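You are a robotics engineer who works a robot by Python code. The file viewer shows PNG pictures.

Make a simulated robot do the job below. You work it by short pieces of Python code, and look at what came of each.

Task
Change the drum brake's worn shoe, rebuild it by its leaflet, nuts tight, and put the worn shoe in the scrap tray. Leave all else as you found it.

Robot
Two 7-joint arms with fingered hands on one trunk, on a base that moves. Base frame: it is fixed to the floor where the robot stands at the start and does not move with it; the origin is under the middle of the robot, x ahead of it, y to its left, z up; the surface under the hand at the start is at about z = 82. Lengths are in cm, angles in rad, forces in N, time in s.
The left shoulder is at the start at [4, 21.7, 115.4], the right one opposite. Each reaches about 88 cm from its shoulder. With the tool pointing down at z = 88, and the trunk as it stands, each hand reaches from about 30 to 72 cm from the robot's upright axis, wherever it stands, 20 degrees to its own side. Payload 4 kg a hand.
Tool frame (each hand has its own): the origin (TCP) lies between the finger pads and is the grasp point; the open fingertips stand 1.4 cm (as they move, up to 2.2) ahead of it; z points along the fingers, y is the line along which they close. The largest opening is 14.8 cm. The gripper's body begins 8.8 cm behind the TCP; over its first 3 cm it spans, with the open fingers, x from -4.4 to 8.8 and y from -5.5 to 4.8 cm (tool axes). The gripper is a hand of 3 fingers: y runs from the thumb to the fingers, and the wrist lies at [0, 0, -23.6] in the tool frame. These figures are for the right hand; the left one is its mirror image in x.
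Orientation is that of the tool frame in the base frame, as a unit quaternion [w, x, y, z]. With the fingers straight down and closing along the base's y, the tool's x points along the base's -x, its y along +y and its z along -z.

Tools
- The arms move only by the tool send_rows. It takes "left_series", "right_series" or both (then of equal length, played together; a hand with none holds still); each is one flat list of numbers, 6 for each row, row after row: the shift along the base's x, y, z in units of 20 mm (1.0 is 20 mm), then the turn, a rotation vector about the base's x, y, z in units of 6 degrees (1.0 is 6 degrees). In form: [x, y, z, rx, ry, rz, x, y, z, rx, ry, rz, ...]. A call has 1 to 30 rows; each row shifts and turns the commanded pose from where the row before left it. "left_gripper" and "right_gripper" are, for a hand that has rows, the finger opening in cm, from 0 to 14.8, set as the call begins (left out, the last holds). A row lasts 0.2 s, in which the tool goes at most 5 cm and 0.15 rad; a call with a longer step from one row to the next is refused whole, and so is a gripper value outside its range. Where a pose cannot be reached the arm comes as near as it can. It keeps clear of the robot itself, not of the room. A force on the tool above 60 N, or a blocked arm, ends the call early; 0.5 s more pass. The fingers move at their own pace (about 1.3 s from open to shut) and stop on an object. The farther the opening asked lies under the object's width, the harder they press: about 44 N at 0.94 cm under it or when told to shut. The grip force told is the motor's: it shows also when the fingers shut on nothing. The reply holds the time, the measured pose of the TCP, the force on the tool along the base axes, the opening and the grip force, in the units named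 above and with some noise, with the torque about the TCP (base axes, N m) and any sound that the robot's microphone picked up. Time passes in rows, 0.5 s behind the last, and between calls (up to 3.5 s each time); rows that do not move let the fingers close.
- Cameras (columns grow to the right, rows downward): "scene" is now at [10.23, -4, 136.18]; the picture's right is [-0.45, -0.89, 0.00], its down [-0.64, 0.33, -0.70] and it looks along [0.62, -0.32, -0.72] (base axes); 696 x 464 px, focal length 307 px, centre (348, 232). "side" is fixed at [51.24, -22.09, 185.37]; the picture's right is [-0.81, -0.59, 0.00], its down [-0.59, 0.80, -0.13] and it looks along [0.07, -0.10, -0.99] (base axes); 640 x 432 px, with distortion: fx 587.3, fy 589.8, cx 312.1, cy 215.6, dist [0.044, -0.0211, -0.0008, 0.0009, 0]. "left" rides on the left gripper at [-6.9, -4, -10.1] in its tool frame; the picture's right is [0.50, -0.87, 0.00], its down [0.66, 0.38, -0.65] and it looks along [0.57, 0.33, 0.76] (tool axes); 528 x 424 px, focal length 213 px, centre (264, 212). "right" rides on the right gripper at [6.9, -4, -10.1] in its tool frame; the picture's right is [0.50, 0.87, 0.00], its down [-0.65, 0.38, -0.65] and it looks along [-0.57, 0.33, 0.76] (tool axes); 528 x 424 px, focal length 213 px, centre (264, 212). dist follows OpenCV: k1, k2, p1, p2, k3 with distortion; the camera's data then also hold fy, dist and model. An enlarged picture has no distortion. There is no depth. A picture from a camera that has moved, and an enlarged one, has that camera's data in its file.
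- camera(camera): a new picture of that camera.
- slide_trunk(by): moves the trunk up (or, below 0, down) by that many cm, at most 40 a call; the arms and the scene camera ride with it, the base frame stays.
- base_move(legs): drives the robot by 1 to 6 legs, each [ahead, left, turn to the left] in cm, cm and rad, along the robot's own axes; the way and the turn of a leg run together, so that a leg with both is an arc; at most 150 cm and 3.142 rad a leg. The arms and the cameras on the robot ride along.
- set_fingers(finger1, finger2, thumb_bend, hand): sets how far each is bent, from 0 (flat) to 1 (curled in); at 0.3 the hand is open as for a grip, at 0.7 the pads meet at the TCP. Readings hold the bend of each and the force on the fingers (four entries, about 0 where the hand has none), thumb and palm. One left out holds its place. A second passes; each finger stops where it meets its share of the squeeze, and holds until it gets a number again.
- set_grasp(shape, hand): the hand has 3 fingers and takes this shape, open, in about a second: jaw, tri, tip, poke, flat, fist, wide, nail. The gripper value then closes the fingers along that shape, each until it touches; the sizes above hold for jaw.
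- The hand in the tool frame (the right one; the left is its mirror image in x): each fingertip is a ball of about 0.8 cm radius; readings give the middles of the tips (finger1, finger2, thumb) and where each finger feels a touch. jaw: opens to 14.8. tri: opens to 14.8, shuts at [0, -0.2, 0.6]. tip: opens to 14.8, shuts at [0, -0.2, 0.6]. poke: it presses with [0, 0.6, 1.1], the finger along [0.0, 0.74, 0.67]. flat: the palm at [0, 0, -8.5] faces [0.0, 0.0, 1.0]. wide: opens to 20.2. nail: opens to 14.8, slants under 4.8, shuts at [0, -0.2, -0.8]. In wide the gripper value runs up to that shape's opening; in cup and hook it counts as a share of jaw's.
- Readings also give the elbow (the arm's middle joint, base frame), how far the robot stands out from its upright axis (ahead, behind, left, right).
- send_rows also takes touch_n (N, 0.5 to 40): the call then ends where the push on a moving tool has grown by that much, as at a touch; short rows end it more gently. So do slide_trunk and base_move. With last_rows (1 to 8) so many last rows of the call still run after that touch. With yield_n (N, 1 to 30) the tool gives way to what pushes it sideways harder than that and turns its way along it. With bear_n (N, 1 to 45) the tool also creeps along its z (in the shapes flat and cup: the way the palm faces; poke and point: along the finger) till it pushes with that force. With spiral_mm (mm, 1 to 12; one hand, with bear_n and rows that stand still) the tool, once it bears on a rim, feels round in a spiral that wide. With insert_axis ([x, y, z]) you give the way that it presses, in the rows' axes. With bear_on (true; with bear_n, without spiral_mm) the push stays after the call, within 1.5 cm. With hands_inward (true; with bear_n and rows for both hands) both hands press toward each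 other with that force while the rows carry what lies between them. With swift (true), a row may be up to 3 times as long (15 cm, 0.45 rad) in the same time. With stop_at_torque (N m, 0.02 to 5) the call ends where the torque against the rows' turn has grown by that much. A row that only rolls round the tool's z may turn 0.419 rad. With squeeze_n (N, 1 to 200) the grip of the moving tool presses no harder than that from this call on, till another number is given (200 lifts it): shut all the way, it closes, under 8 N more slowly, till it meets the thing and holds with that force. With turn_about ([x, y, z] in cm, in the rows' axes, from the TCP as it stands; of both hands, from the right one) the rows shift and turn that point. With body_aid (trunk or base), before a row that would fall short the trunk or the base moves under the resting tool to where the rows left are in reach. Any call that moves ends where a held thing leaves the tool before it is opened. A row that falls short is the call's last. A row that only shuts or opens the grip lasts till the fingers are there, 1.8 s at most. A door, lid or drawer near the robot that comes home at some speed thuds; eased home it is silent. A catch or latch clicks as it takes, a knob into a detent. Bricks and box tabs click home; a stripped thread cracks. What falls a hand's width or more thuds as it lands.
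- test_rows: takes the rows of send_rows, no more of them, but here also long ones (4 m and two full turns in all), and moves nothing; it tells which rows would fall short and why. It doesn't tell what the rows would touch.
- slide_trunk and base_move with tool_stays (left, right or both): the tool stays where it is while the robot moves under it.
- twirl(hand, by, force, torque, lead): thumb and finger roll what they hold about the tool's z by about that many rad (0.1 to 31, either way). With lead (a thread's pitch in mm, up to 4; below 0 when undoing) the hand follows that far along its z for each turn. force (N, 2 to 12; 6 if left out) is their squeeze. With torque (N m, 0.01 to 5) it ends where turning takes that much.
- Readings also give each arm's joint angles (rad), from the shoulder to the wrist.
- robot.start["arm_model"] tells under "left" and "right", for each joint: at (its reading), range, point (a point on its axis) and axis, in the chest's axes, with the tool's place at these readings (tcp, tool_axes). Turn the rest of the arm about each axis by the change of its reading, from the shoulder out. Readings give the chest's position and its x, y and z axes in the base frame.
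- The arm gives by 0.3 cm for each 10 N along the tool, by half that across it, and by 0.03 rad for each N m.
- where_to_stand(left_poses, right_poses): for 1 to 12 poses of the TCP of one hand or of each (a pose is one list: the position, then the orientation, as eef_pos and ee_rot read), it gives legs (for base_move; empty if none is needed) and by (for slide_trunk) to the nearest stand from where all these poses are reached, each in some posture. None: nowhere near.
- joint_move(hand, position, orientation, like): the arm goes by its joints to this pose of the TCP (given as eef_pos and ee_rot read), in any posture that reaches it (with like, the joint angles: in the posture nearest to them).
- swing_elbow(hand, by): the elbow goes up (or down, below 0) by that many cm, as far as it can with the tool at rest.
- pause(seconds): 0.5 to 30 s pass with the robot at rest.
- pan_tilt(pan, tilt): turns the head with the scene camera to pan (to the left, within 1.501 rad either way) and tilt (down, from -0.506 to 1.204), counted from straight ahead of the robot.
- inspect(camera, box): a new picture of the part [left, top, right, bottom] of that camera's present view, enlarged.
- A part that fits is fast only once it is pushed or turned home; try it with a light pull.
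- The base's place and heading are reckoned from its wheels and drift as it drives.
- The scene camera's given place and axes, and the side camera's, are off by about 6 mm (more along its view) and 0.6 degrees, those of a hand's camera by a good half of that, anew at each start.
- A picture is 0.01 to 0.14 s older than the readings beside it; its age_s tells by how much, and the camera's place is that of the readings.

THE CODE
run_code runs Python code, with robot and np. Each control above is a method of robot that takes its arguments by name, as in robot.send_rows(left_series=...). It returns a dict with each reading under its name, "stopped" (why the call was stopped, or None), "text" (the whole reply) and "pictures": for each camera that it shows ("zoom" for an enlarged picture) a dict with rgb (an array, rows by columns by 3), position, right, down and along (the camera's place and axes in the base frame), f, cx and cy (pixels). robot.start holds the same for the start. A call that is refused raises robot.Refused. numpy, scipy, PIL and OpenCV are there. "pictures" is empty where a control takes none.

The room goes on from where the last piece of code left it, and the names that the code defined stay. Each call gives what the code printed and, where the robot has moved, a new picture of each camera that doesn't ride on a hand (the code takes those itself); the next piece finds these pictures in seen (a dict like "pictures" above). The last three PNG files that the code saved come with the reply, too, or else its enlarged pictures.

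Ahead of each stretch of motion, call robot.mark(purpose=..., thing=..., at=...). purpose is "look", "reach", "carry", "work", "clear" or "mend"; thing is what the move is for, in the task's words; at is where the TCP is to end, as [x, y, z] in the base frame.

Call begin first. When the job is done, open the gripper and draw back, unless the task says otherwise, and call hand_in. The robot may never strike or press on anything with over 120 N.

Request:
begin()

```text
The code runs in /workdir/runs/start0.
time_s: 0.0
left_eef_pos: [45.18, -3.25, 110.67]
left_ee_rot: [0.0, -0.001, 1.0, 0.0]
left_force: [-0.2, 0.2, -0.1]
left_wrist_torque: [-0.02, -0.05, 0.0]
left_grip_width: 14.8
left_gripper_force: 0.0
left_shape: jaw
left_bend: [0.3, 0.3, 0.3]
left_finger forces: [0.0, 0.0, 0.1, 0.0, 0.0, 0.0]
left_fingertips: [[-7.1, 4.13, 0.6], [7.14, 4.12, 0.59], [0.02, -8.22, 0.62]]
left_joint angles: [1.981, 0.134, -1.524, 1.513, -1.88, 2.082, -0.864]
left_elbow: [37.61, 23.64, 130.17]
right_eef_pos: [42.94, -46.68, 110.5]
right_ee_rot: [-0.001, -0.001, 1.0, 0.0]
right_force: [0.2, -0.4, 0.6]
right_wrist_torque: [0.0, -0.01, -0.04]
right_grip_width: 14.79
right_gripper_force: 0.0
right_shape: jaw
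right_bend: [0.3, 0.3, 0.3]
right_finger forces: [0.1, 0.1, 0.1, 0.1, 0.0, 0.0]
right_fingertips: [[7.09, 4.04, 0.52], [-7.13, 4.12, 0.61], [0.04, -8.21, 0.68]]
right_joint angles: [1.824, -0.115, 1.285, 1.6, 0.405, 2.381, -0.887]
right_elbow: [39.19, -20.48, 125.34]
trunk travel left (down, up): [-32.5, 18.1]
robot x, y, heading: [0.39, -0.21, 0.004]
stands out: [54.6, 27.6, 29.3, 55.8]
chest position: [0.66, -0.08, 115.34]
chest axes: [[1.0, 0.0, -0.0049], [0.0, 1.0, 0.001], [0.0049, -0.001, 1.0]]
head pan, tilt: [-0.471, 0.796]
at 0 s; pictures: scene, side
```

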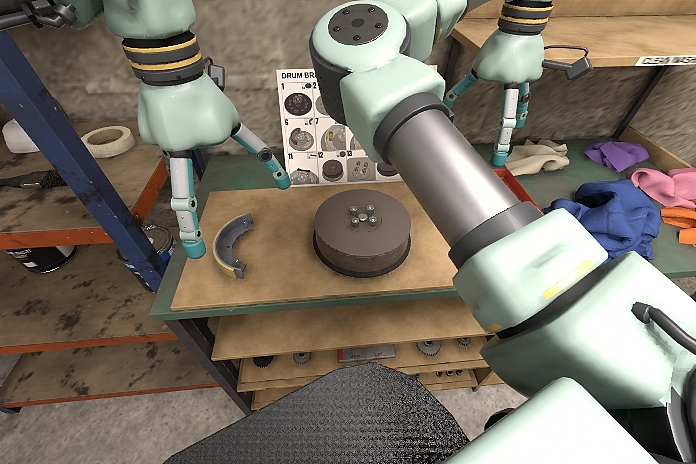

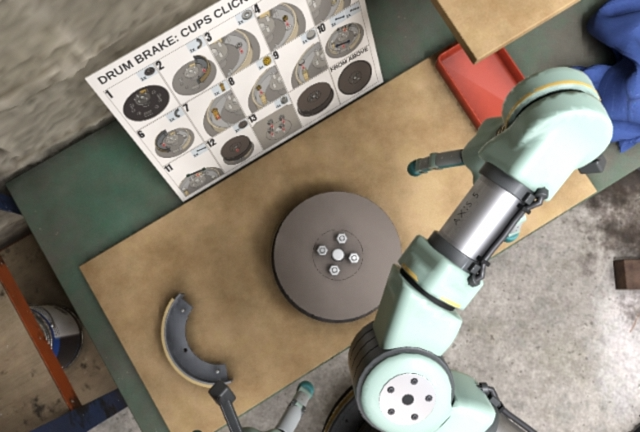

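```python
import numpy as np, cv2, json
from PIL import Image
print(robot.start.keys())
for k,v in robot.start['pictures'].items():
    print(k,{a:(b if a!='rgb' else b.shape) for a,b in v.items()})
print(json.dumps(robot.start['arm_model'],default=str))
r=robot.inspect(camera='side',box=[80,0,390,210])
print(r['text'])
Image.fromarray(r['pictures']['zoom']['rgb']).save('a.png')
print(r['pictures']['zoom']['rgb'].shape)
```

```text
dict_keys(['stopped', 'text', 'time_s', 'left_eef_pos', 'left_ee_rot', 'left_force', 'left_wrist_torque', 'left_grip_width', 'left_gripper_force', 'left_shape', 'left_bend', 'left_finger forces', 'left_fingertips', 'left_joint angles', 'left_elbow', 'right_eef_pos', 'right_ee_rot', 'right_force', 'right_wrist_torque', 'right_grip_width', 'right_gripper_force', 'right_shape', 'right_bend', 'right_finger forces', 'right_fingertips', 'right_joint angles', 'right_elbow', 'trunk travel left (down, up)', 'robot x, y, heading', 'stands out', 'chest position', 'chest axes', 'head pan, tilt', 'pictures', 'arm_model'])
scene {'position': array([ 10.23,  -4.  , 136.18]), 'right': array([-0.4547, -0.8907,  0.0013]), 'down': array([-0.6402,  0.3258, -0.6957]), 'along': array([ 0.6192, -0.3172, -0.7183]), 'f': 307.1, 'cx': 348.0, 'cy': 232.0, 'age_s': 0.05, 'rgb': (464, 696, 3)}
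right {'position': array([ 36.12, -50.6 , 120.68]), 'right': array([-4.996e-01,  8.662e-01,  4.000e-04]), 'down': array([0.6554, 0.3776, 0.654 ]), 'along': array([ 0.5665,  0.327 , -0.7564]), 'f': 213.3, 'cx': 264.0, 'cy': 212.0, 'age_s': 0.043, 'rgb': (424, 528, 3)}
left {'position': array([ 52.09,  -7.24, 120.99]), 'right': array([-0.4991, -0.8666, -0.0012]), 'down': array([-0.6557,  0.3768,  0.6542]), 'along': array([-0.5665,  0.3272, -0.7563]), 'f': 213.3, 'cx': 264.0, 'cy': 212.0, 'age_s': 0.042, 'rgb': (424, 528, 3)}
side {'position': array([ 51.24, -22.09, 185.37]), 'right': array([-0.8054, -0.5927,  0.    ]), 'down': array([-0.5881,  0.7991, -0.1252]), 'along': array([ 0.0742, -0.1008, -0.9921]), 'f': 587.3, 'cx': 312.1, 'cy': 215.6, 'fy': 589.8, 'dist': array([ 0.044 , -0.0211, -0.0008,  0.0009,  0.    ]), 'model': 'radial', 'age_s': 0.034, 'rgb': (432, 640, 3)}
{"left": {"at": [1.9806, 0.13404, -1.52402, 1.51337, -1.87937, 2.08305, -0.86376], "range": [[-1.15192, 2.96706], [-0.40143, 2.56563], [-2.56563, 2.56563], [0.03491, 2.51327], [-2.86234, 2.86234], [-2.86234, 2.86234], [-3.00197, 3.00197]], "point": [[3.44, 14.76, 0.08], [3.44, 21.77, 0.08], [13.38, 23.24, 4.45], [36.88, 23.69, 14.95], [40.96, 15.55, 17.2], [43.89, -2.97, 19.47], [43.94, -2.98, 13.97]], "axis": [[0.0, -1.0, 0.001], [-0.4029, 0.0009, 0.9153], [-0.907, -0.134, -0.3991], [0.4082, -0.0472, -0.9117], [-0.1552, 0.9805, -0.1202], [0.5573, 0.6601, 0.5038], [-0.0083, 0.0016, 1.0]], "slides": [false, false, false, false, false, false, false], "tcp": [44.09, -3.01, -4.1], "tool_axes": [[-1.0, -0.0015, -0.0083], [-0.0015, 1.0, -0.0017], [0.0083, -0.0016, -1.0]]}, "right": {"at": [1.82439, -0.11572, 1.28526, 1.60082, 0.40561, 2.38028, -0.88645], "range": [[-1.15192, 2.96706], [-0.40143, 2.56563], [-2.56563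, 2.56563], [0.03491, 2.51327], [-2.86234, 2.86234], [-2.86234, 2.86234], [-3.00197, 3.00197]], "point": [[3.44, -14.52, 0.11], [3.44, -21.54, 0.12], [13.96, -20.27, 2.9], [38.62, -20.18, 10.3], [41.56, -28.41, 13.7], [41.68, -46.46, 19.25], [41.73, -46.47, 13.75]], "axis": [[0.0, -1.0, 0.001], [0.2556, -0.001, -0.9668], [0.9603, 0.1157, 0.2537], [0.2767, -0.2807, -0.9191], [0.0064, -0.9558, 0.2939], [0.5516, -0.6717, -0.4945], [0.0088, -0.0012, -1.0]], "slides": [false, false, false, false, false, false, false], "tcp": [41.89, -46.49, -4.32], "tool_axes": [[-1.0, 0.0002, -0.0088], [0.0002, 1.0, -0.0012], [0.0088, -0.0012, -1.0]]}}
2.07 times; it has an f, cx and cy of its own
(435, 640, 3)
at 0 s; pictures: a.png
```

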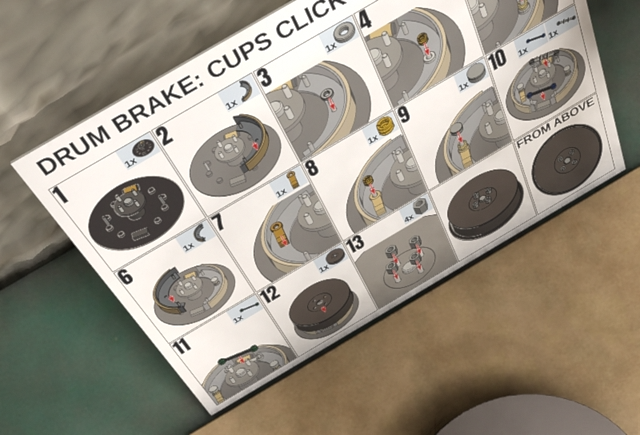

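```python
def zoom(cam,box,name=None):
    r=robot.inspect(camera=cam,box=[int(b) for b in box])
    p=r['pictures']['zoom']
    if name: Image.fromarray(p['rgb']).save(name)
    return p
zoom('side',[105,55,225,135],'a.png')
zoom('side',[195,0,315,80],'b.png')
zoom('side',[275,0,395,80],'c.png')
```

```text
at 0 s; pictures: a.png, b.png, c.png
```

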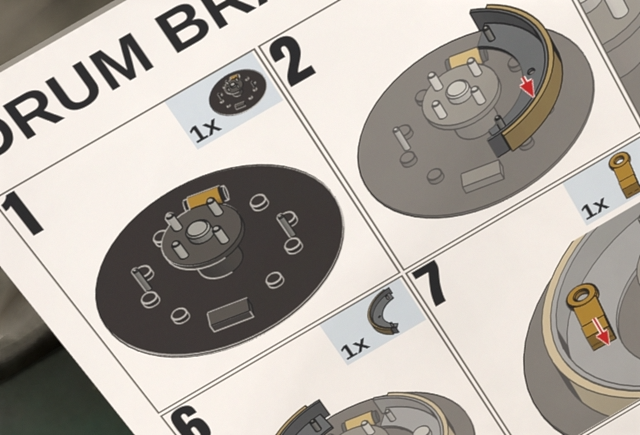

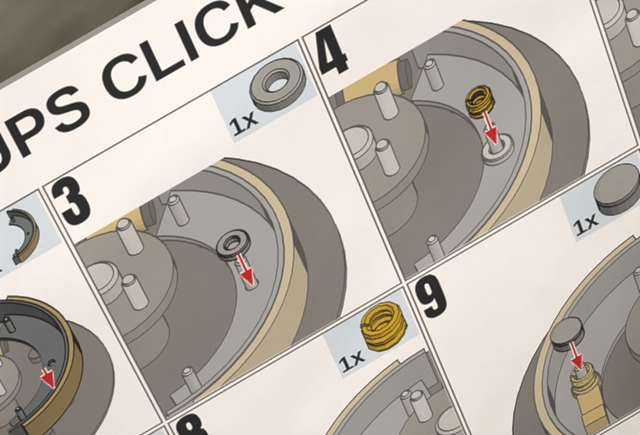

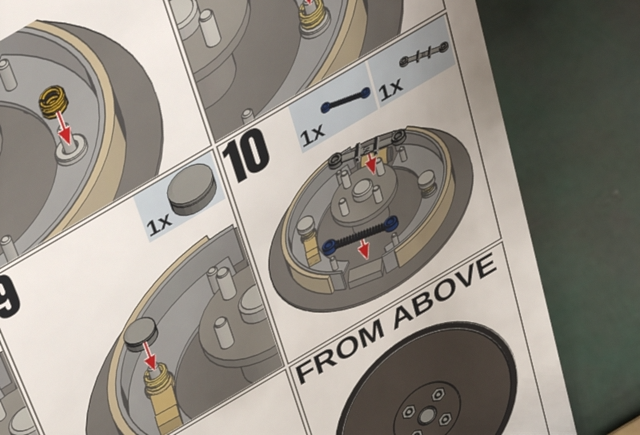

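```python
zoom('side',[145,100,265,180],'a.png')
zoom('side',[225,45,345,125],'b.png')
zoom('side',[160,130,280,210],'c.png')
```

```text
at 0 s; pictures: a.png, b.png, c.png
```

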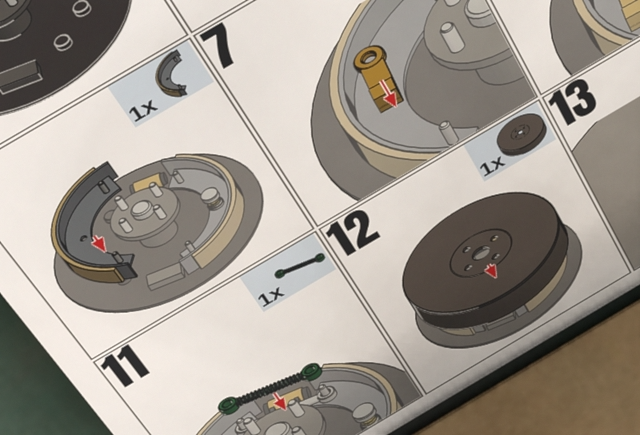

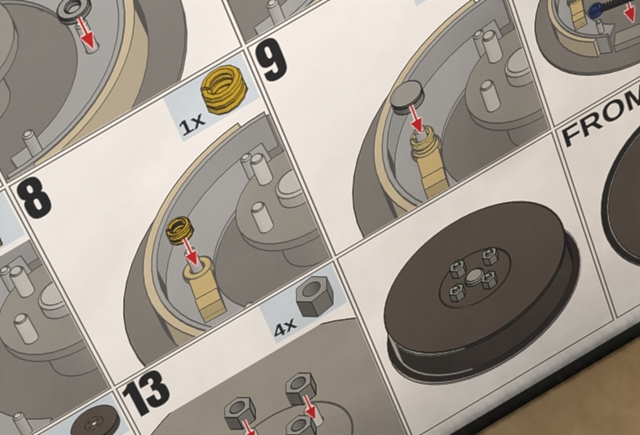

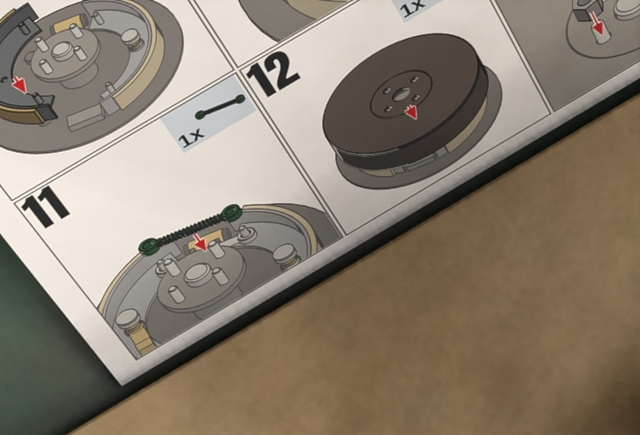

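```python
for c in ['left','right']:
    Image.fromarray(robot.start['pictures'][c]['rgb']).save(c+'.png')
zoom('scene',[270,55,430,195],'c.png')
```

```text
at 0 s; pictures: left.png, right.png, c.png
```

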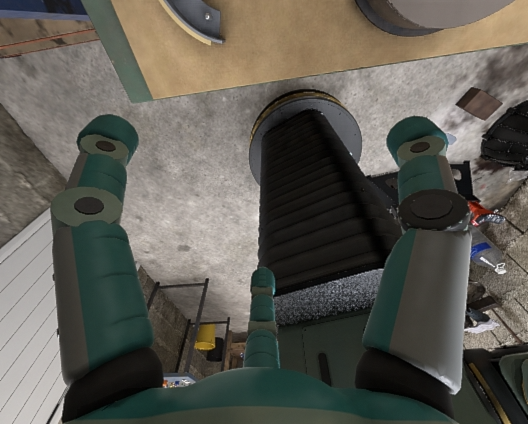

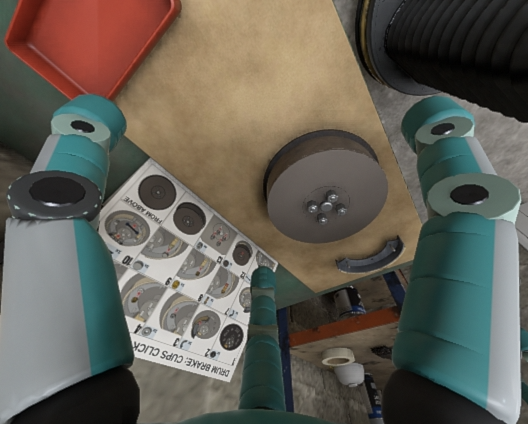

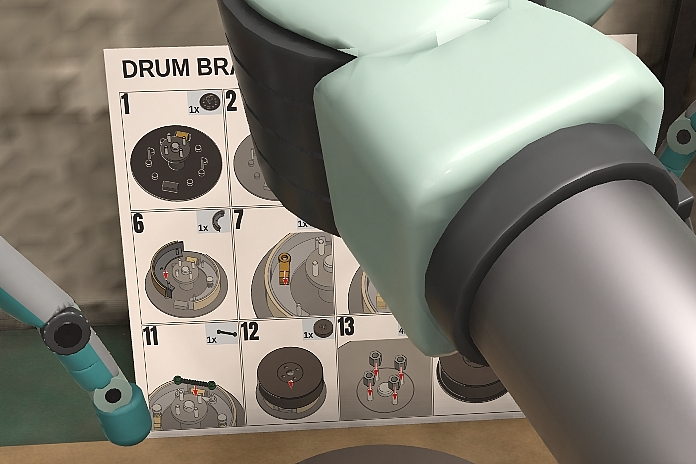

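```python
p=zoom('right',[95,200,255,390]); Image.fromarray(p['rgb'][::-1,::-1]).save('a.png')
zoom('side',[260,180,420,330],'b.png')
zoom('side',[130,280,270,400],'c.png')
```

```text
at 0 s; pictures: a.png, b.png, c.png
```

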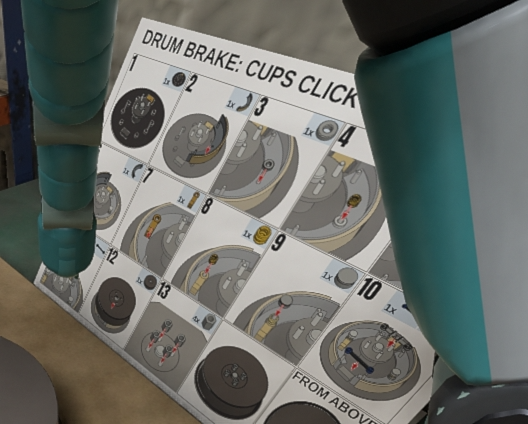

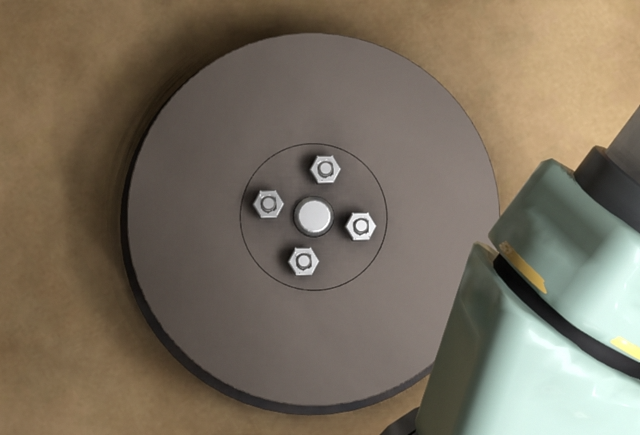

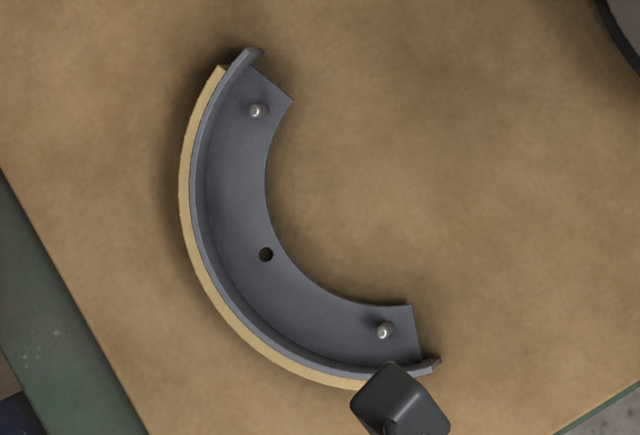

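```python
from scipy.spatial.transform import Rotation as Rot
def ray(p,u,v):
    f=p['f']; fy=p.get('fy',f)
    if p.get('dist') is not None and 'dist' in p:
        K=np.array([[f,0,p['cx']],[0,fy,p['cy']],[0,0,1.]])
        x,y=cv2.undistortPoints(np.array([[[u,v]]],float),K,np.array(p['dist'],float))[0,0]
    else:
        x=(u-p['cx'])/f; y=(v-p['cy'])/fy
    d=x*np.array(p['right'])+y*np.array(p['down'])+np.array(p['along'])
    return np.array(p['position'],float),d/np.linalg.norm(d)
def onz(p,u,v,z):
    o,d=ray(p,u,v); return o+d*(z-o[2])/d[2]
def proj(p,P):
    P=np.atleast_2d(np.array(P,float))-np.array(p['position'])
    c=np.stack([P@np.array(p['right']),P@np.array(p['down']),P@np.array(p['along'])],1)
    f=p['f']; fy=p.get('fy',f)
    x=c[:,0]/c[:,2]; y=c[:,1]/c[:,2]
    if 'dist' in p and p['dist'] is not None:
        k1,k2,p1,p2,k3=p['dist']; r2=x*x+y*y; g=1+k1*r2+k2*r2**2+k3*r2**3
        x,y=x*g+2*p1*x*y+p2*(r2+2*x*x), y*g+p1*(r2+2*y*y)+2*p2*x*y
    return np.stack([f*x+p['cx'],fy*y+p['cy']],1)
def tri(obs):
    A=np.zeros((3,3));b=np.zeros(3);rs=[]
    for p,u,v in obs:
        o,d=ray(p,u,v);M=np.eye(3)-np.outer(d,d);A+=M;b+=M@o;rs.append((o,M))
    X=np.linalg.solve(A,b)
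    return X,[round(float(np.linalg.norm(M@(X-o))),2) for o,M in rs]
np.set_printoptions(precision=2,suppress=True,linewidth=160)
zs=zoom('side',[305,225,375,285],'a.png')
zc=zoom('scene',[335,195,395,235],'b.png')
zr=zoom('right',[295,180,360,232],'c.png')
for z in (zs,zc,zr): print({a:(b if a!='rgb' else b.shape) for a,b in z.items()})
```

```text
{'position': array([ 51.24, -22.09, 185.37]), 'right': array([-0.81, -0.59,  0.  ]), 'down': array([-0.59,  0.8 , -0.13]), 'along': array([ 0.07, -0.1 , -0.99]), 'f': 4283.8, 'cx': 116.6, 'cy': -68.7, 'age_s': 0.034, 'rgb': (435, 640, 3)}
{'position': array([ 10.23,  -4.  , 136.18]), 'right': array([-0.45, -0.89,  0.  ]), 'down': array([-0.64,  0.33, -0.7 ]), 'along': array([ 0.62, -0.32, -0.72]), 'f': 3562.4, 'cx': 150.8, 'cy': 429.2, 'age_s': 0.05, 'rgb': (464, 696, 3)}
{'position': array([ 36.12, -50.6 , 120.68]), 'right': array([-0.5 ,  0.87,  0.  ]), 'down': array([0.66, 0.38, 0.65]), 'along': array([ 0.57,  0.33, -0.76]), 'f': 1732.6, 'cx': -251.8, 'cy': 260.7, 'age_s': 0.043, 'rgb': (424, 528, 3)}
at 0 s; pictures: a.png, b.png, c.png
```

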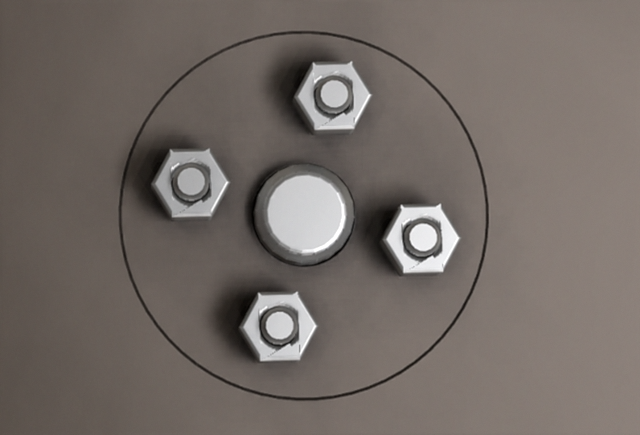

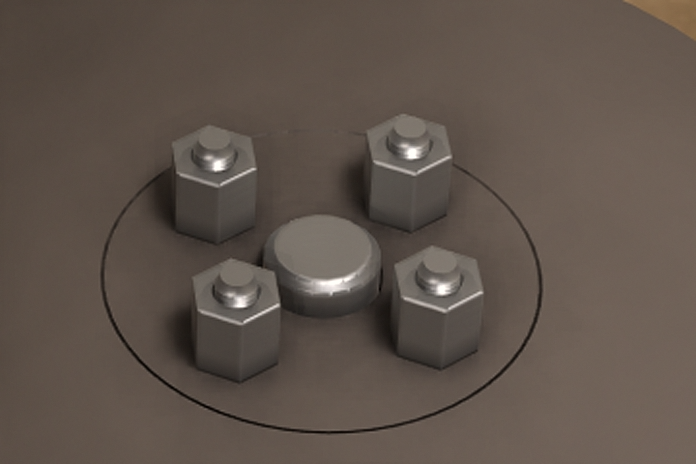

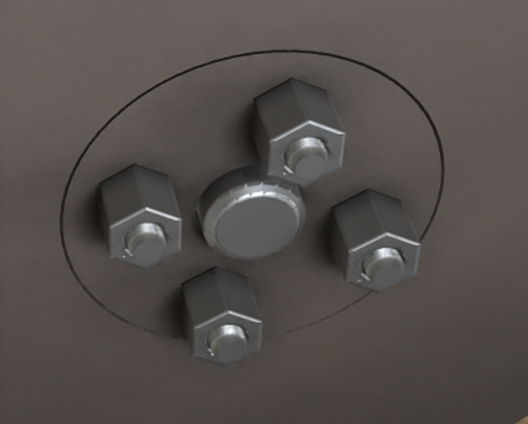

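```python
S0=robot.start['pictures']
obs={'A':[(334,94),(409,129),(146,243)],'B':[(190,181),(213,141),(228,343)],'C':[(423,237),(440,263),(307,158)],'D':[(280,327),(237,274),(384,267)],'hub':[(304,212),(324,249),(253,226)]}
for k,o in obs.items():
    O=[(zs,*o[0]),(zc,*o[1]),(zr,*o[2])]
    print(k,tri(O),tri(O[:2])[0],tri(O[1:])[0],tri([O[0],O[2]])[0])
# board corners
print('board back-left',tri([(S0['side'],81,265),(S0['scene'],210,191),(S0['right'],318,294)]))
print('board front-left',tri([(S0['left'],152,100),(S0['scene'],172,308)]))
for nm,(u,v) in dict(bl=(81,265),br=(450,54),fr=(598,190),fl=(175,431),f2=(345,350)).items(): print(nm,onz(S0['side'],u,v,82))
for (u,v) in [(436,55),(461,43),(524,78),(478,125)]: print('tray',onz(S0['side'],u,v,83))
for (u,v) in [(181,199),(382,83)]: print('leaflet foot',onz(S0['side'],u,v,82))
print('leaflet top left',tri([(S0['side'],85,78),(S0['scene'],276,69),(S0['right'],230,382)]))
print('shelf corner', tri([(S0['side'],475,58),(S0['scene'],449,37)]))
```

```text
A (array([ 52.46, -31.29,  92.55]), [0.25, 0.25, 0.09]) [ 52.38 -31.23  92.66] [ 52.7  -31.19  92.35] [ 52.32 -31.47  92.79]
B (array([ 53.84, -27.89,  92.56]), [0.25, 0.24, 0.09]) [ 53.77 -27.85  92.62] [ 54.07 -27.76  92.38] [ 53.71 -28.09  92.81]
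C (array([ 49.04, -29.92,  92.58]), [0.22, 0.22, 0.05]) [ 48.99 -29.88  92.66] [ 49.2  -29.81  92.44] [ 48.94 -30.09  92.78]
D (array([ 50.4 , -26.53,  92.64]), [0.22, 0.21, 0.07]) [ 50.33 -26.48  92.72] [ 50.57 -26.41  92.49] [ 50.3  -26.7   92.83]
hub (array([ 51.45, -28.9 ,  91.46]), [0.24, 0.2, 0.14]) [ 51.38 -28.89  91.44] [ 51.66 -28.78  91.29] [ 51.35 -29.09  91.8 ]
board back-left (array([85.5 , -1.37, 84.45]), [0.79, 0.65, 0.23])
board front-left (array([53.39, 12.6 , 83.08]), [0.29, 0.29])
bl [86.34 -1.69 82.  ]
br [ 56.25 -71.35  82.  ]
fr [ 21.   -66.14  82.  ]
fl [55.99 10.47 82.  ]
f2 [ 40.65 -17.24  82.  ]
tray [ 58.13 -69.24  83.  ]
tray [ 55.78 -73.73  83.  ]
tray [ 42.96 -74.98  83.  ]
tray [ 44.69 -63.06  83.  ]
leaflet foot [ 79.49 -21.16  82.  ]
leaflet foot [ 63.08 -59.63  82.  ]
leaflet top left (array([ 92.81, -26.44, 109.07]), [0.45, 0.62, 0.41])
shelf corner (array([ 53.94, -49.55, 123.08]), [3.77, 3.77])
at 0 s; pictures: none, as the robot has not moved
```

```python
zs2=zoom('side',[250,175,430,335],'a.png')
zc2=zoom('scene',[300,180,430,285],'b.png')
zr2=zoom('right',[250,115,405,255],'c.png')
```

```text
at 0 s; pictures: a.png, b.png, c.png
```

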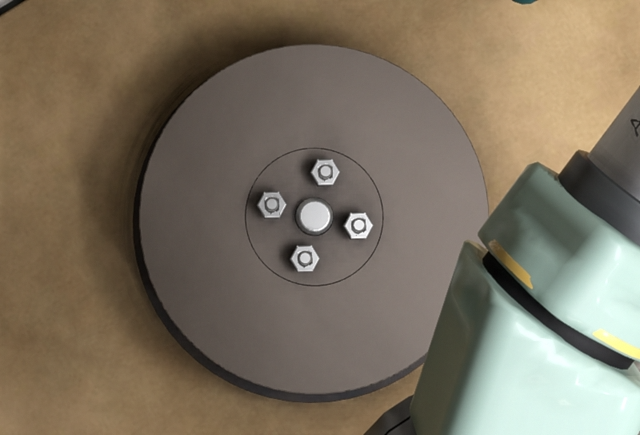

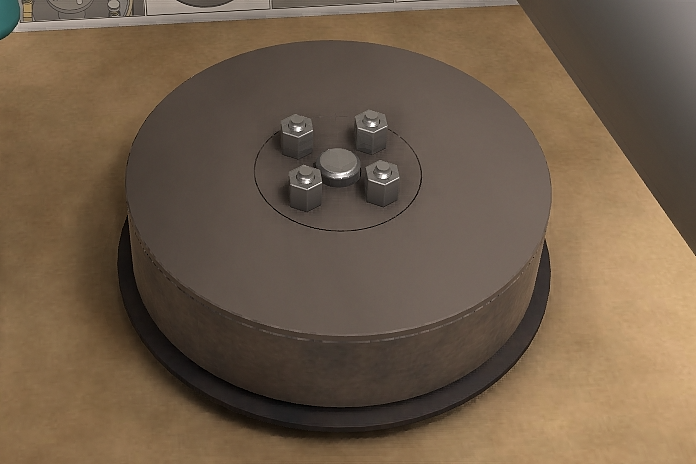

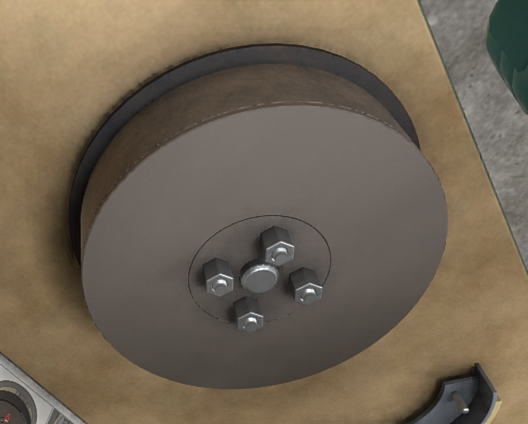

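```python
zs3=zoom('side',[400,0,640,170],'a.png')
zc3=zoom('scene',[430,0,696,220],'b.png')
zc4=zoom('scene',[120,40,330,280],'c.png')
```

```text
at 0 s; pictures: a.png, b.png, c.png
```

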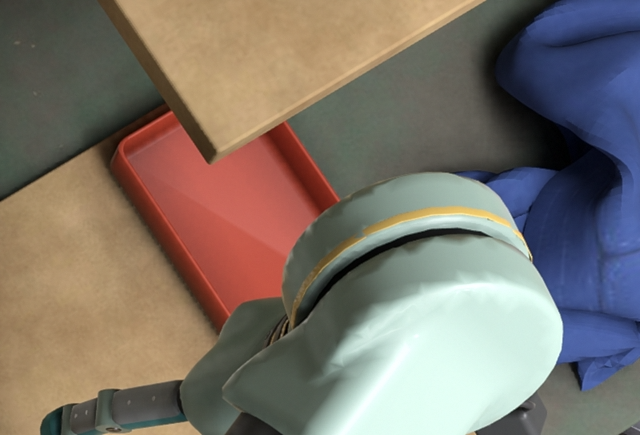

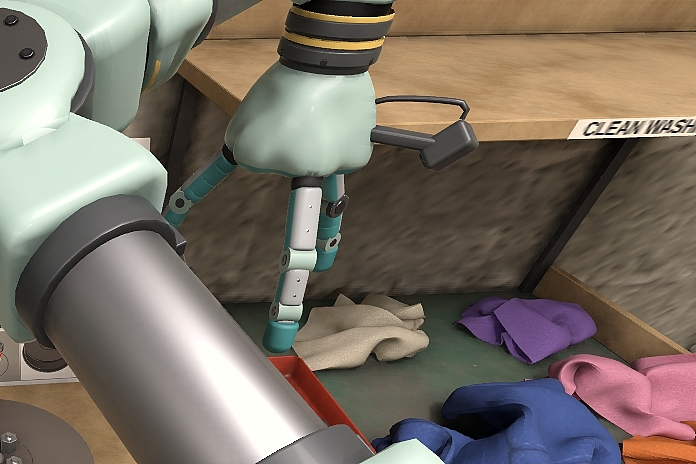

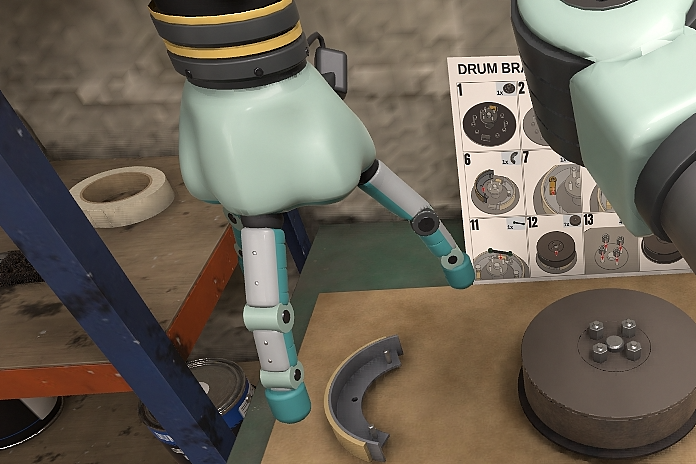

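```python
from scipy.optimize import least_squares
def fitcirc(P):
    P=np.array(P)[:,:2]
    A=np.c_[2*P,np.ones(len(P))];s=np.linalg.lstsq(A,(P**2).sum(1),rcond=None)[0]
    r=np.sqrt(s[2]+s[0]**2+s[1]**2)
    return s[:2],round(r,2),round(float(np.abs(np.linalg.norm(P-s[:2],axis=1)-r).max()),2)
for z in (90.5,90.8,91.1):
    print(z,'side',fitcirc([onz(zs2,u,v,z) for u,v in [(314,44),(488,205),(139,220),(314,393),(191,96),(437,96),(191,343)]]),
      'scene',fitcirc([onz(zc2,u,v,z) for u,v in [(330,40),(125,185),(552,190),(340,335),(200,72),(470,70),(200,296)]]),
      'right',fitcirc([onz(zr2,u,v,z) for u,v in [(285,103),(82,265),(448,215),(225,388),(140,365),(380,333),(400,133)]]))
    print('   ring',fitcirc([onz(zs,u,v,z) for u,v in [(304,32),(120,215),(488,215),(304,399)]]),fitcirc([onz(zc,u,v,z) for u,v in [(102,275),(542,285),(325,432),(320,128)]]),fitcirc([onz(zr,u,v,z) for u,v in [(285,50),(61,225),(443,165),(150,330)]]))
for z in (82.5,83,83.5,84):
    print(z,'plate',fitcirc([onz(zc2,u,v,z) for u,v in [(118,268),(335,427),(550,268),(180,372),(490,372)]]),fitcirc([onz(zr2,u,v,z) for u,v in [(270,45),(72,200),(150,85),(380,80),(416,135)]]),
      'drum low',fitcirc([onz(zc2,u,v,z) for u,v in [(335,407),(180,355),(490,355),(137,295),(535,290)]]),fitcirc([onz(zr2,u,v,z) for u,v in [(275,63),(150,108),(380,98),(95,180)]]))
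for z in (110,115,120,125):
    print(z,onz(zs3,216,152,z),onz(zs3,110,0,z),onz(zc3,185,58,z),onz(zc3,235,100,z),onz(zc3,400,123,z),onz(zc3,570,122,z))
```

```text
90.5 side (array([ 51.26, -29.08]), np.float64(10.3), 0.06) scene (array([ 51.72, -28.89]), np.float64(10.41), 0.17) right (array([ 51.55, -28.85]), np.float64(10.55), 0.16)
   ring (array([ 51.25, -29.1 ]), np.float64(4.07), 0.01) (array([ 51.76, -28.85]), np.float64(4.1), 0.01) (array([ 51.69, -28.63]), np.float64(4.18), 0.02)
90.8 side (array([ 51.26, -29.06]), np.float64(10.27), 0.06) scene (array([ 51.44, -28.72]), np.float64(10.34), 0.17) right (array([ 51.39, -29.06]), np.float64(10.45), 0.15)
   ring (array([ 51.25, -29.08]), np.float64(4.05), 0.01) (array([ 51.49, -28.69]), np.float64(4.08), 0.01) (array([ 51.54, -28.85]), np.float64(4.14), 0.02)
91.1 side (array([ 51.25, -29.03]), np.float64(10.24), 0.06) scene (array([ 51.17, -28.56]), np.float64(10.27), 0.17) right (array([ 51.24, -29.28]), np.float64(10.34), 0.15)
   ring (array([ 51.25, -29.05]), np.float64(4.04), 0.01) (array([ 51.22, -28.52]), np.float64(4.05), 0.01) (array([ 51.38, -29.07]), np.float64(4.1), 0.02)
82.5 plate (array([ 53.76, -29.92]), np.float64(11.62), 0.23) (array([ 52.45, -27.36]), np.float64(12.0), 0.02) drum low (array([ 54.21, -30.16]), np.float64(11.12), 0.07) (array([ 52.54, -26.8 ]), np.float64(11.31), 0.0)
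83 plate (array([ 53.36, -29.68]), np.float64(11.51), 0.23) (array([ 52.24, -27.67]), np.float64(11.85), 0.02) drum low (array([ 53.8 , -29.91]), np.float64(11.02), 0.07) (array([ 52.32, -27.11]), np.float64(11.16), 0.0)
83.5 plate (array([ 52.95, -29.44]), np.float64(11.4), 0.23) (array([ 52.03, -27.97]), np.float64(11.69), 0.02) drum low (array([ 53.39, -29.67]), np.float64(10.91), 0.07) (array([ 52.11, -27.42]), np.float64(11.01), 0.0)
84 plate (array([ 52.54, -29.2 ]), np.float64(11.3), 0.22) (array([ 51.81, -28.27]), np.float64(11.53), 0.02) drum low (array([ 52.98, -29.43]), np.float64(10.81), 0.07) (array([ 51.89, -27.74]), np.float64(10.87), 0.0)
110 [ 51.65 -59.42 110.  ] [ 60.82 -62.99 110.  ] [101.64 -90.46 110.  ] [ 81.21 -81.63 110.  ] [ 64.68 -93.19 110.  ] [  55.31 -112.6   110.  ]
115 [ 51.62 -56.94 115.  ] [ 60.19 -60.28 115.  ] [ 84.18 -73.95 115.  ] [ 67.66 -66.81 115.  ] [ 54.28 -76.16 115.  ] [ 46.7  -91.86 115.  ]
120 [ 51.6  -54.47 120.  ] [ 59.55 -57.56 120.  ] [ 66.73 -57.44 120.  ] [ 54.1  -51.98 120.  ] [ 43.88 -59.13 120.  ] [ 38.09 -71.12 120.  ]
125 [ 51.57 -51.99 125.  ] [ 58.92 -54.85 125.  ] [ 49.27 -40.92 125.  ] [ 40.54 -37.15 125.  ] [ 33.48 -42.09 125.  ] [ 29.48 -50.38 125.  ]
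at 0 s; pictures: none, as the robot has not moved
```

```python
AM=robot.start['arm_model']
def fk(hand,q):
    m=AM[hand]; R=np.eye(3); t=np.zeros(3); pts=[]
    for i in range(7):
        a=np.array(m['axis'][i],float); a/=np.linalg.norm(a); p=np.array(m['point'][i],float)
        pts.append(R@p+t)
        Ri=Rot.from_rotvec(a*(q[i]-m['at'][i])).as_matrix()
        t=R@(p-Ri@p)+t; R=R@Ri
    return R@np.array(m['tcp'])+t, R@np.array(m['tool_axes']).T, np.array(pts)
for z in (83,84):
  for (u,v) in [(8,45),(97,101),(181,8),(25,0)]:
    P=onz(S0['right'],u,v,z+1.5); d=P[:2]-[51.4,-28.9]; print(z,'tray',P,d@[.91,-.415],d@[.415,.91])
# board edge direction
print(onz(S0['scene'],172,308,83.5),onz(S0['scene'],452,286,83.5),onz(S0['scene'],210,191,83.5),onz(S0['scene'],400,181,83.5))
print(onz(S0['side'],81,265,83.5),onz(S0['side'],436,57,83.5),onz(S0['side'],175,431,83.5),onz(S0['side'],345,350,83.5),onz(S0['side'],598,190,83.5))
def quat(R): 
    q=Rot.from_matrix(R).as_quat(); return [float(q[3]),float(q[0]),float(q[1]),float(q[2])]
def rmat(q): return Rot.from_quat([q[1],q[2],q[3],q[0]]).as_matrix()
R0=np.diag([-1.,1,-1])
def Rz(a): return Rot.from_rotvec([0,0,a]).as_matrix()
def down(a): return Rz(a)@R0
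O=np.array([51.4,-28.9,0]);U=np.array([.91,-.415,0]);V=np.array([.415,.91,0]);Z=np.array([0,0,1.])
def B(u,v,z): return O+u*U+v*V+z*Z
L=[list(B(0,12,90))+quat(down(-.43)),list(B(0,-11,88))+quat(down(-.43)),list(B(0,26,86))+quat(down(-.43))]
Rr=[list(B(0,-12,90))+quat(down(-.43)),list(B(0,-34,88))+quat(down(-.43)),list(B(12,10,85))+quat(down(-.43)),list(B(8,-40,88))+quat(down(-.43))]
r=robot.where_to_stand(left_poses=L,right_poses=Rr);print(r['text'])
print(onz(S0['side'],333,415,15),onz(S0['side'],360,390,15))
```

```text
83 tray [ 54.74 -79.35  84.5 ] 23.973237218431414 -44.52181700504013
83 tray [ 56.45 -68.66  84.5 ] 21.101009365792237 -34.08580939121522
83 tray [ 39.63 -60.32  84.5 ] 2.327595270154288 -33.47434387917785
83 tray [ 48.33 -76.8   84.5 ] 17.088024752972277 -44.86372319827614
84 tray [ 54.22 -78.55  85.5 ] 23.17521241969092 -44.01231957538175
84 tray [ 55.89 -68.16  85.5 ] 20.382371738213678 -33.86475882761059
84 tray [ 39.53 -60.05  85.5 ] 2.127846921062136 -33.270193965436064
84 tray [ 48.   -76.08  85.5 ] 16.48030433415049 -44.3447756250789
[52.87 12.19 83.5 ] [ 32.34 -39.21  83.5 ] [86.72 -0.67 83.5 ] [ 66.93 -49.65  83.5 ]
[85.83 -1.99 83.5 ] [ 57.88 -68.71  83.5 ] [55.92 10.   83.5 ] [ 40.8  -17.31  83.5 ] [ 21.44 -65.5   83.5 ]
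legs: [[7.5, -22.5, 0.0]]
by: 0.0
[26.15  2.18 15.  ] [24.   -7.75 15.  ]
at 0 s; pictures: scene, side
```

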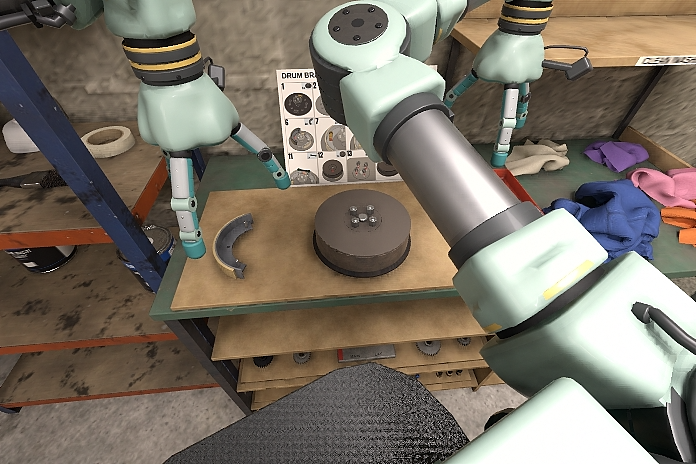

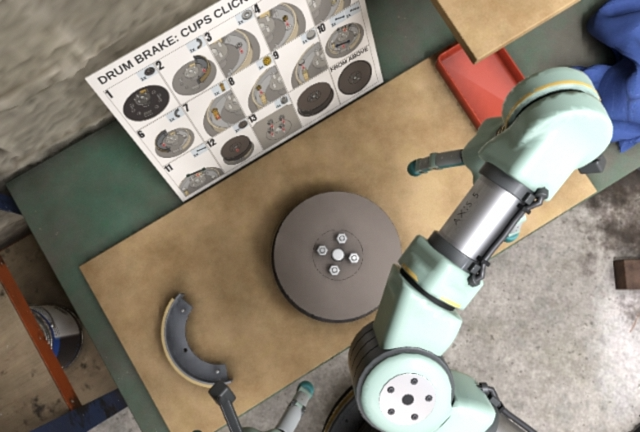

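```python
YAW=-0.387
U=np.array([np.cos(YAW),np.sin(YAW),0]);V=np.array([-np.sin(YAW),np.cos(YAW),0])
def toB(P):
    d=np.array(P,float)-O; return np.stack([d@U,d@V,d[...,2]],-1)
tgt=B(-49,-6,0); th=YAW-0.004
d=Rz(-0.004-th/2)@(tgt-[0.39,-0.21,0]); d/=np.sinc(th/2/np.pi)
print(tgt,d)
robot.mark(purpose='reach',thing='drum brake',at=[float(x) for x in B(-4,-9,110.7)])
r=robot.base_move(legs=[[float(d[0]),float(d[1]),float(th)]]);print(r['text'])
r=robot.pan_tilt(pan=0.12,tilt=0.85);print(r['text'])
LAST=r
```

```text
[  3.76 -15.96   0.  ] [  6.35 -14.92   0.  ]
time_s: 2.4
left_eef_pos: [43.73, -35.79, 110.89]
left_ee_rot: [-0.001, 0.197, 0.98, 0.0]
left_force: [0.1, 0.2, 0.6]
left_wrist_torque: [-0.04, 0.02, -0.01]
left_grip_width: 14.8
left_gripper_force: 0.1
left_shape: jaw
left_bend: [0.3, 0.3, 0.3]
left_finger forces: [0.0, 0.0, 0.0, 0.0, 0.0, 0.0]
left_fingertips: [[-7.1, 4.13, 0.6], [7.14, 4.12, 0.59], [0.02, -8.22, 0.62]]
left_joint angles: [1.981, 0.134, -1.525, 1.513, -1.878, 2.084, -0.866]
left_elbow: [46.85, -8.1, 130.34]
right_eef_pos: [24.83, -75.2, 110.42]
right_ee_rot: [-0.001, 0.197, 0.98, 0.0]
right_force: [-0.4, 0.4, -0.3]
right_wrist_torque: [0.03, 0.02, -0.01]
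right_grip_width: 14.79
right_gripper_force: 0.0
right_shape: jaw
right_bend: [0.3, 0.3, 0.3]
right_finger forces: [0.1, 0.0, 0.0, 0.1, 0.0, 0.0]
right_fingertips: [[7.09, 4.04, 0.52], [-7.13, 4.12, 0.61], [0.04, -8.21, 0.68]]
right_joint angles: [1.826, -0.115, 1.286, 1.6, 0.405, 2.381, -0.887]
right_elbow: [31.43, -49.39, 125.38]
trunk travel left (down, up): [-32.5, 18.1]
robot x, y, heading: [3.11, -15.69, -0.402]
stands out: [54.6, 27.6, 29.4, 55.7]
chest position: [3.72, -15.81, 115.34]
chest axes: [[0.922, -0.387, -0.0047], [0.3871, 0.9221, 0.0002], [0.0042, -0.002, 1.0]]
head pan, tilt: [-0.471, 0.796]
time_s: 3.8
left_eef_pos: [43.72, -36.07, 110.7]
left_ee_rot: [-0.001, 0.197, 0.98, 0.001]
left_force: [-0.2, -0.5, 0.7]
left_wrist_torque: [0.01, 0.02, -0.03]
left_grip_width: 14.8
left_gripper_force: 0.1
left_shape: jaw
left_bend: [0.3, 0.3, 0.3]
left_finger forces: [0.0, 0.0, 0.0, 0.0, 0.0, 0.0]
left_fingertips: [[-7.1, 4.13, 0.6], [7.14, 4.12, 0.59], [0.02, -8.22, 0.62]]
left_joint angles: [1.981, 0.134, -1.525, 1.511, -1.878, 2.084, -0.866]
left_elbow: [46.85, -8.1, 130.34]
right_eef_pos: [24.79, -75.19, 110.4]
right_ee_rot: [-0.001, 0.197, 0.98, 0.0]
right_force: [0.4, 0.5, 0.5]
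right_wrist_torque: [-0.04, -0.01, -0.01]
right_grip_width: 14.79
right_gripper_force: 0.1
right_shape: jaw
right_bend: [0.3, 0.3, 0.3]
right_finger forces: [0.0, 0.0, 0.0, 0.0, 0.0, 0.1]
right_fingertips: [[7.09, 4.04, 0.52], [-7.13, 4.12, 0.61], [0.04, -8.21, 0.68]]
right_joint angles: [1.824, -0.115, 1.286, 1.599, 0.405, 2.381, -0.887]
right_elbow: [31.74, -49.47, 125.38]
trunk travel left (down, up): [-32.5, 18.1]
robot x, y, heading: [3.11, -15.69, -0.402]
stands out: [54.7, 27.6, 29.3, 55.8]
chest position: [3.79, -15.89, 115.4]
chest axes: [[0.922, -0.3872, -0.0049], [0.3872, 0.922, 0.001], [0.0041, -0.0028, 1.0]]
head pan, tilt: [0.12, 0.848]
at 4 s; pictures: scene, side
```

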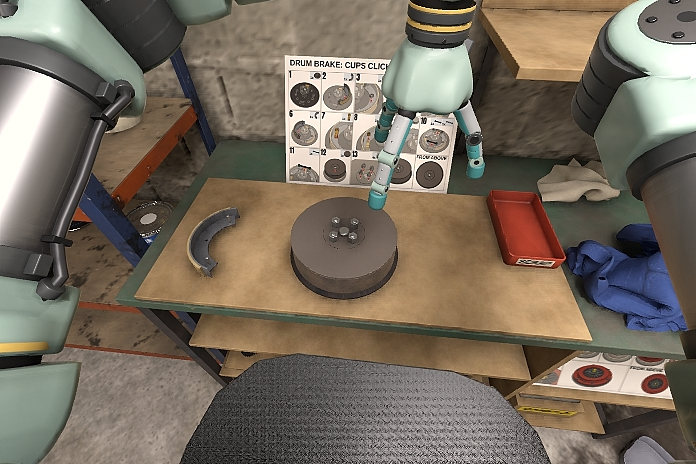

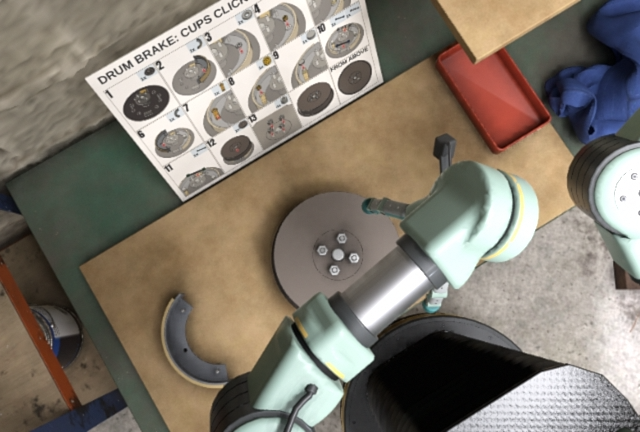

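```python
import time
t=time.time()
rs=[robot.camera(camera='left') for i in range(6)]
print(time.time()-t)
print(rs[0].keys()); print(rs[0]['text'])
for r in rs:
    p=r['pictures']['left']; print(r.get('time_s'),r.get('left_eef_pos'),p['position'],np.round(p['right'],4).tolist(),p['age_s'])
rs2=[robot.camera(camera='scene') for i in range(3)]
for r in rs2:
    p=r['pictures']['scene']; print(p['position'],np.round(p['along'],4).tolist())
Image.fromarray(rs[0]['pictures']['left']['rgb']).save('a.png')
zoom('scene',[280,50,470,200],'b.png')
zoom('scene',[470,180,590,280],'c.png')
r=robot.test_rows(left_series=[0,0,0,0,0,0]);print(r.keys(),r['text'])
```

```text
3.2813453674316406
dict_keys(['stopped', 'text', 'taken', 'pictures'])
taken
None None [ 48.55 -42.32 120.84] [-0.7949, -0.6068, -0.0003] 0.031
None None [ 48.55 -42.32 120.84] [-0.7949, -0.6068, -0.0003] 0.031
None None [ 48.55 -42.32 120.84] [-0.7949, -0.6068, -0.0003] 0.031
None None [ 48.55 -42.32 120.84] [-0.7949, -0.6068, -0.0003] 0.031
None None [ 48.55 -42.32 120.84] [-0.7949, -0.6068, -0.0003] 0.031
None None [ 48.55 -42.32 120.84] [-0.7949, -0.6068, -0.0003] 0.031
[ 13.62 -18.93 135.75] [0.6327, -0.1791, -0.7534]
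[ 13.62 -18.93 135.75] [0.6327, -0.1791, -0.7534]
[ 13.62 -18.93 135.75] [0.6327, -0.1791, -0.7534]
dict_keys(['stopped', 'text', 'every row is in reach', 'left fingertips at the last pose, as now bent (base frame)', 'pictures']) every row is in reach
left fingertips at the last pose, as now bent (base frame): [[51.8, -34.8, 110.3], [38.7, -29.3, 110.3], [40.5, -43.4, 110.3]]
at 4 s; pictures: scene, side, a.png, b.png, c.png
```

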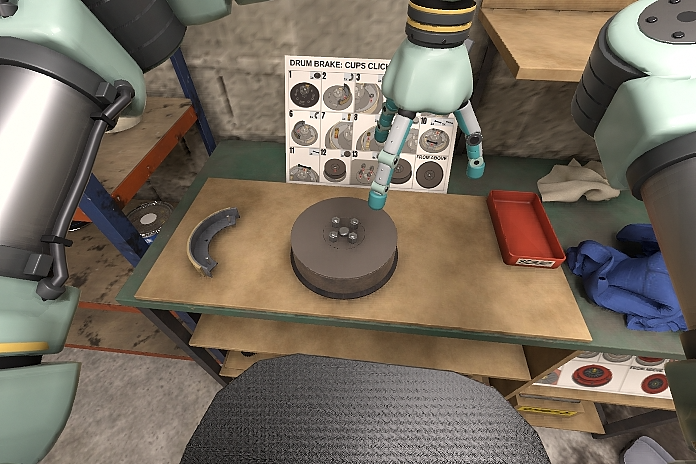

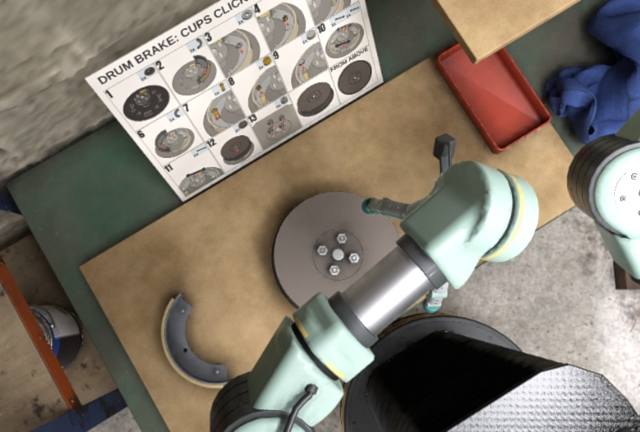

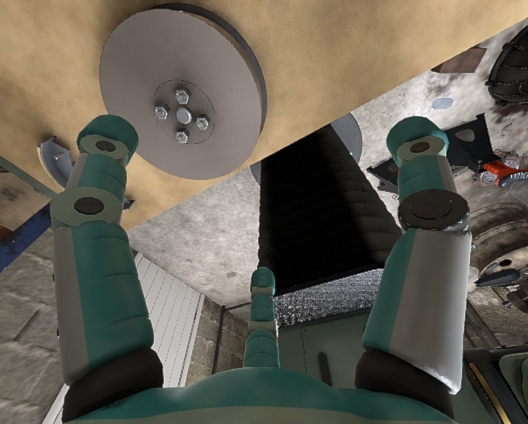

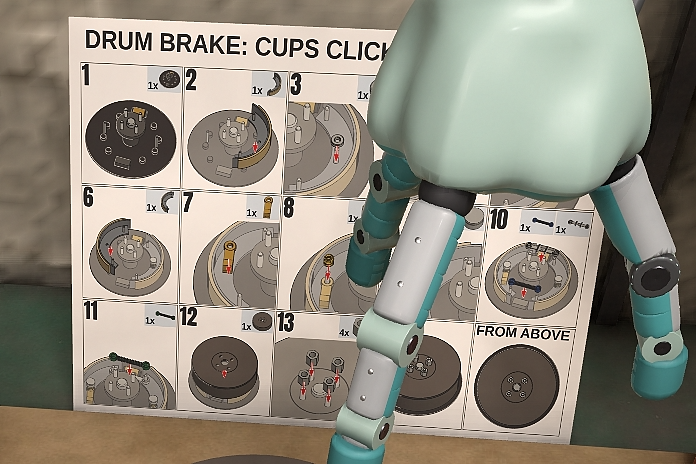

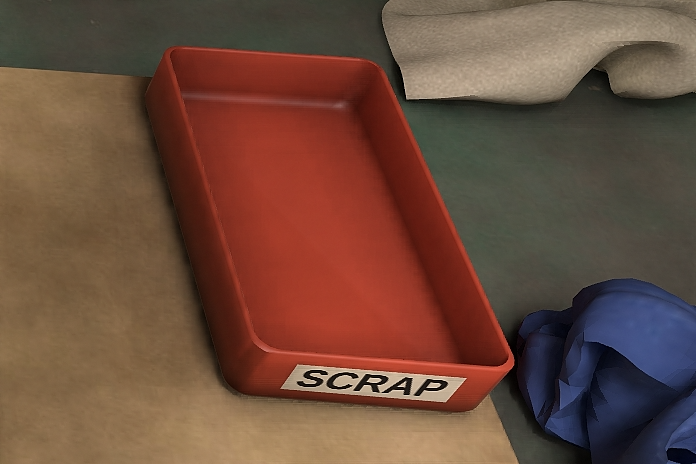

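```python
PICS={}
def snap(key,cam,P,half,name=None):
    """enlarged picture centred on the 3D point P; half = half width in native px"""
    p0=robot.camera(camera=cam)['pictures'][cam]
    H,W=p0['rgb'].shape[:2]
    u,v=proj(p0,P)[0]; hw=half; hh=half*H/W
    u=min(max(u,hw),W-hw); v=min(max(v,hh),H-hh)
    p=zoom(cam,[round(u-hw),round(v-hh),round(u+hw),round(v+hh)],name)
    p['cam']=cam; PICS[key]=p
    return p
HUB=np.array([51.4,-28.9,92])
snap('l1','left',HUB,44,'a.png'); snap('s1','scene',HUB,30,'b.png'); snap('d1','side',HUB,40,'c.png')
for k,p in (('s0',zc),('d0',zs),('r0',zr)): PICS[k]=p
```

```text
at 4 s; pictures: a.png, b.png, c.png
```

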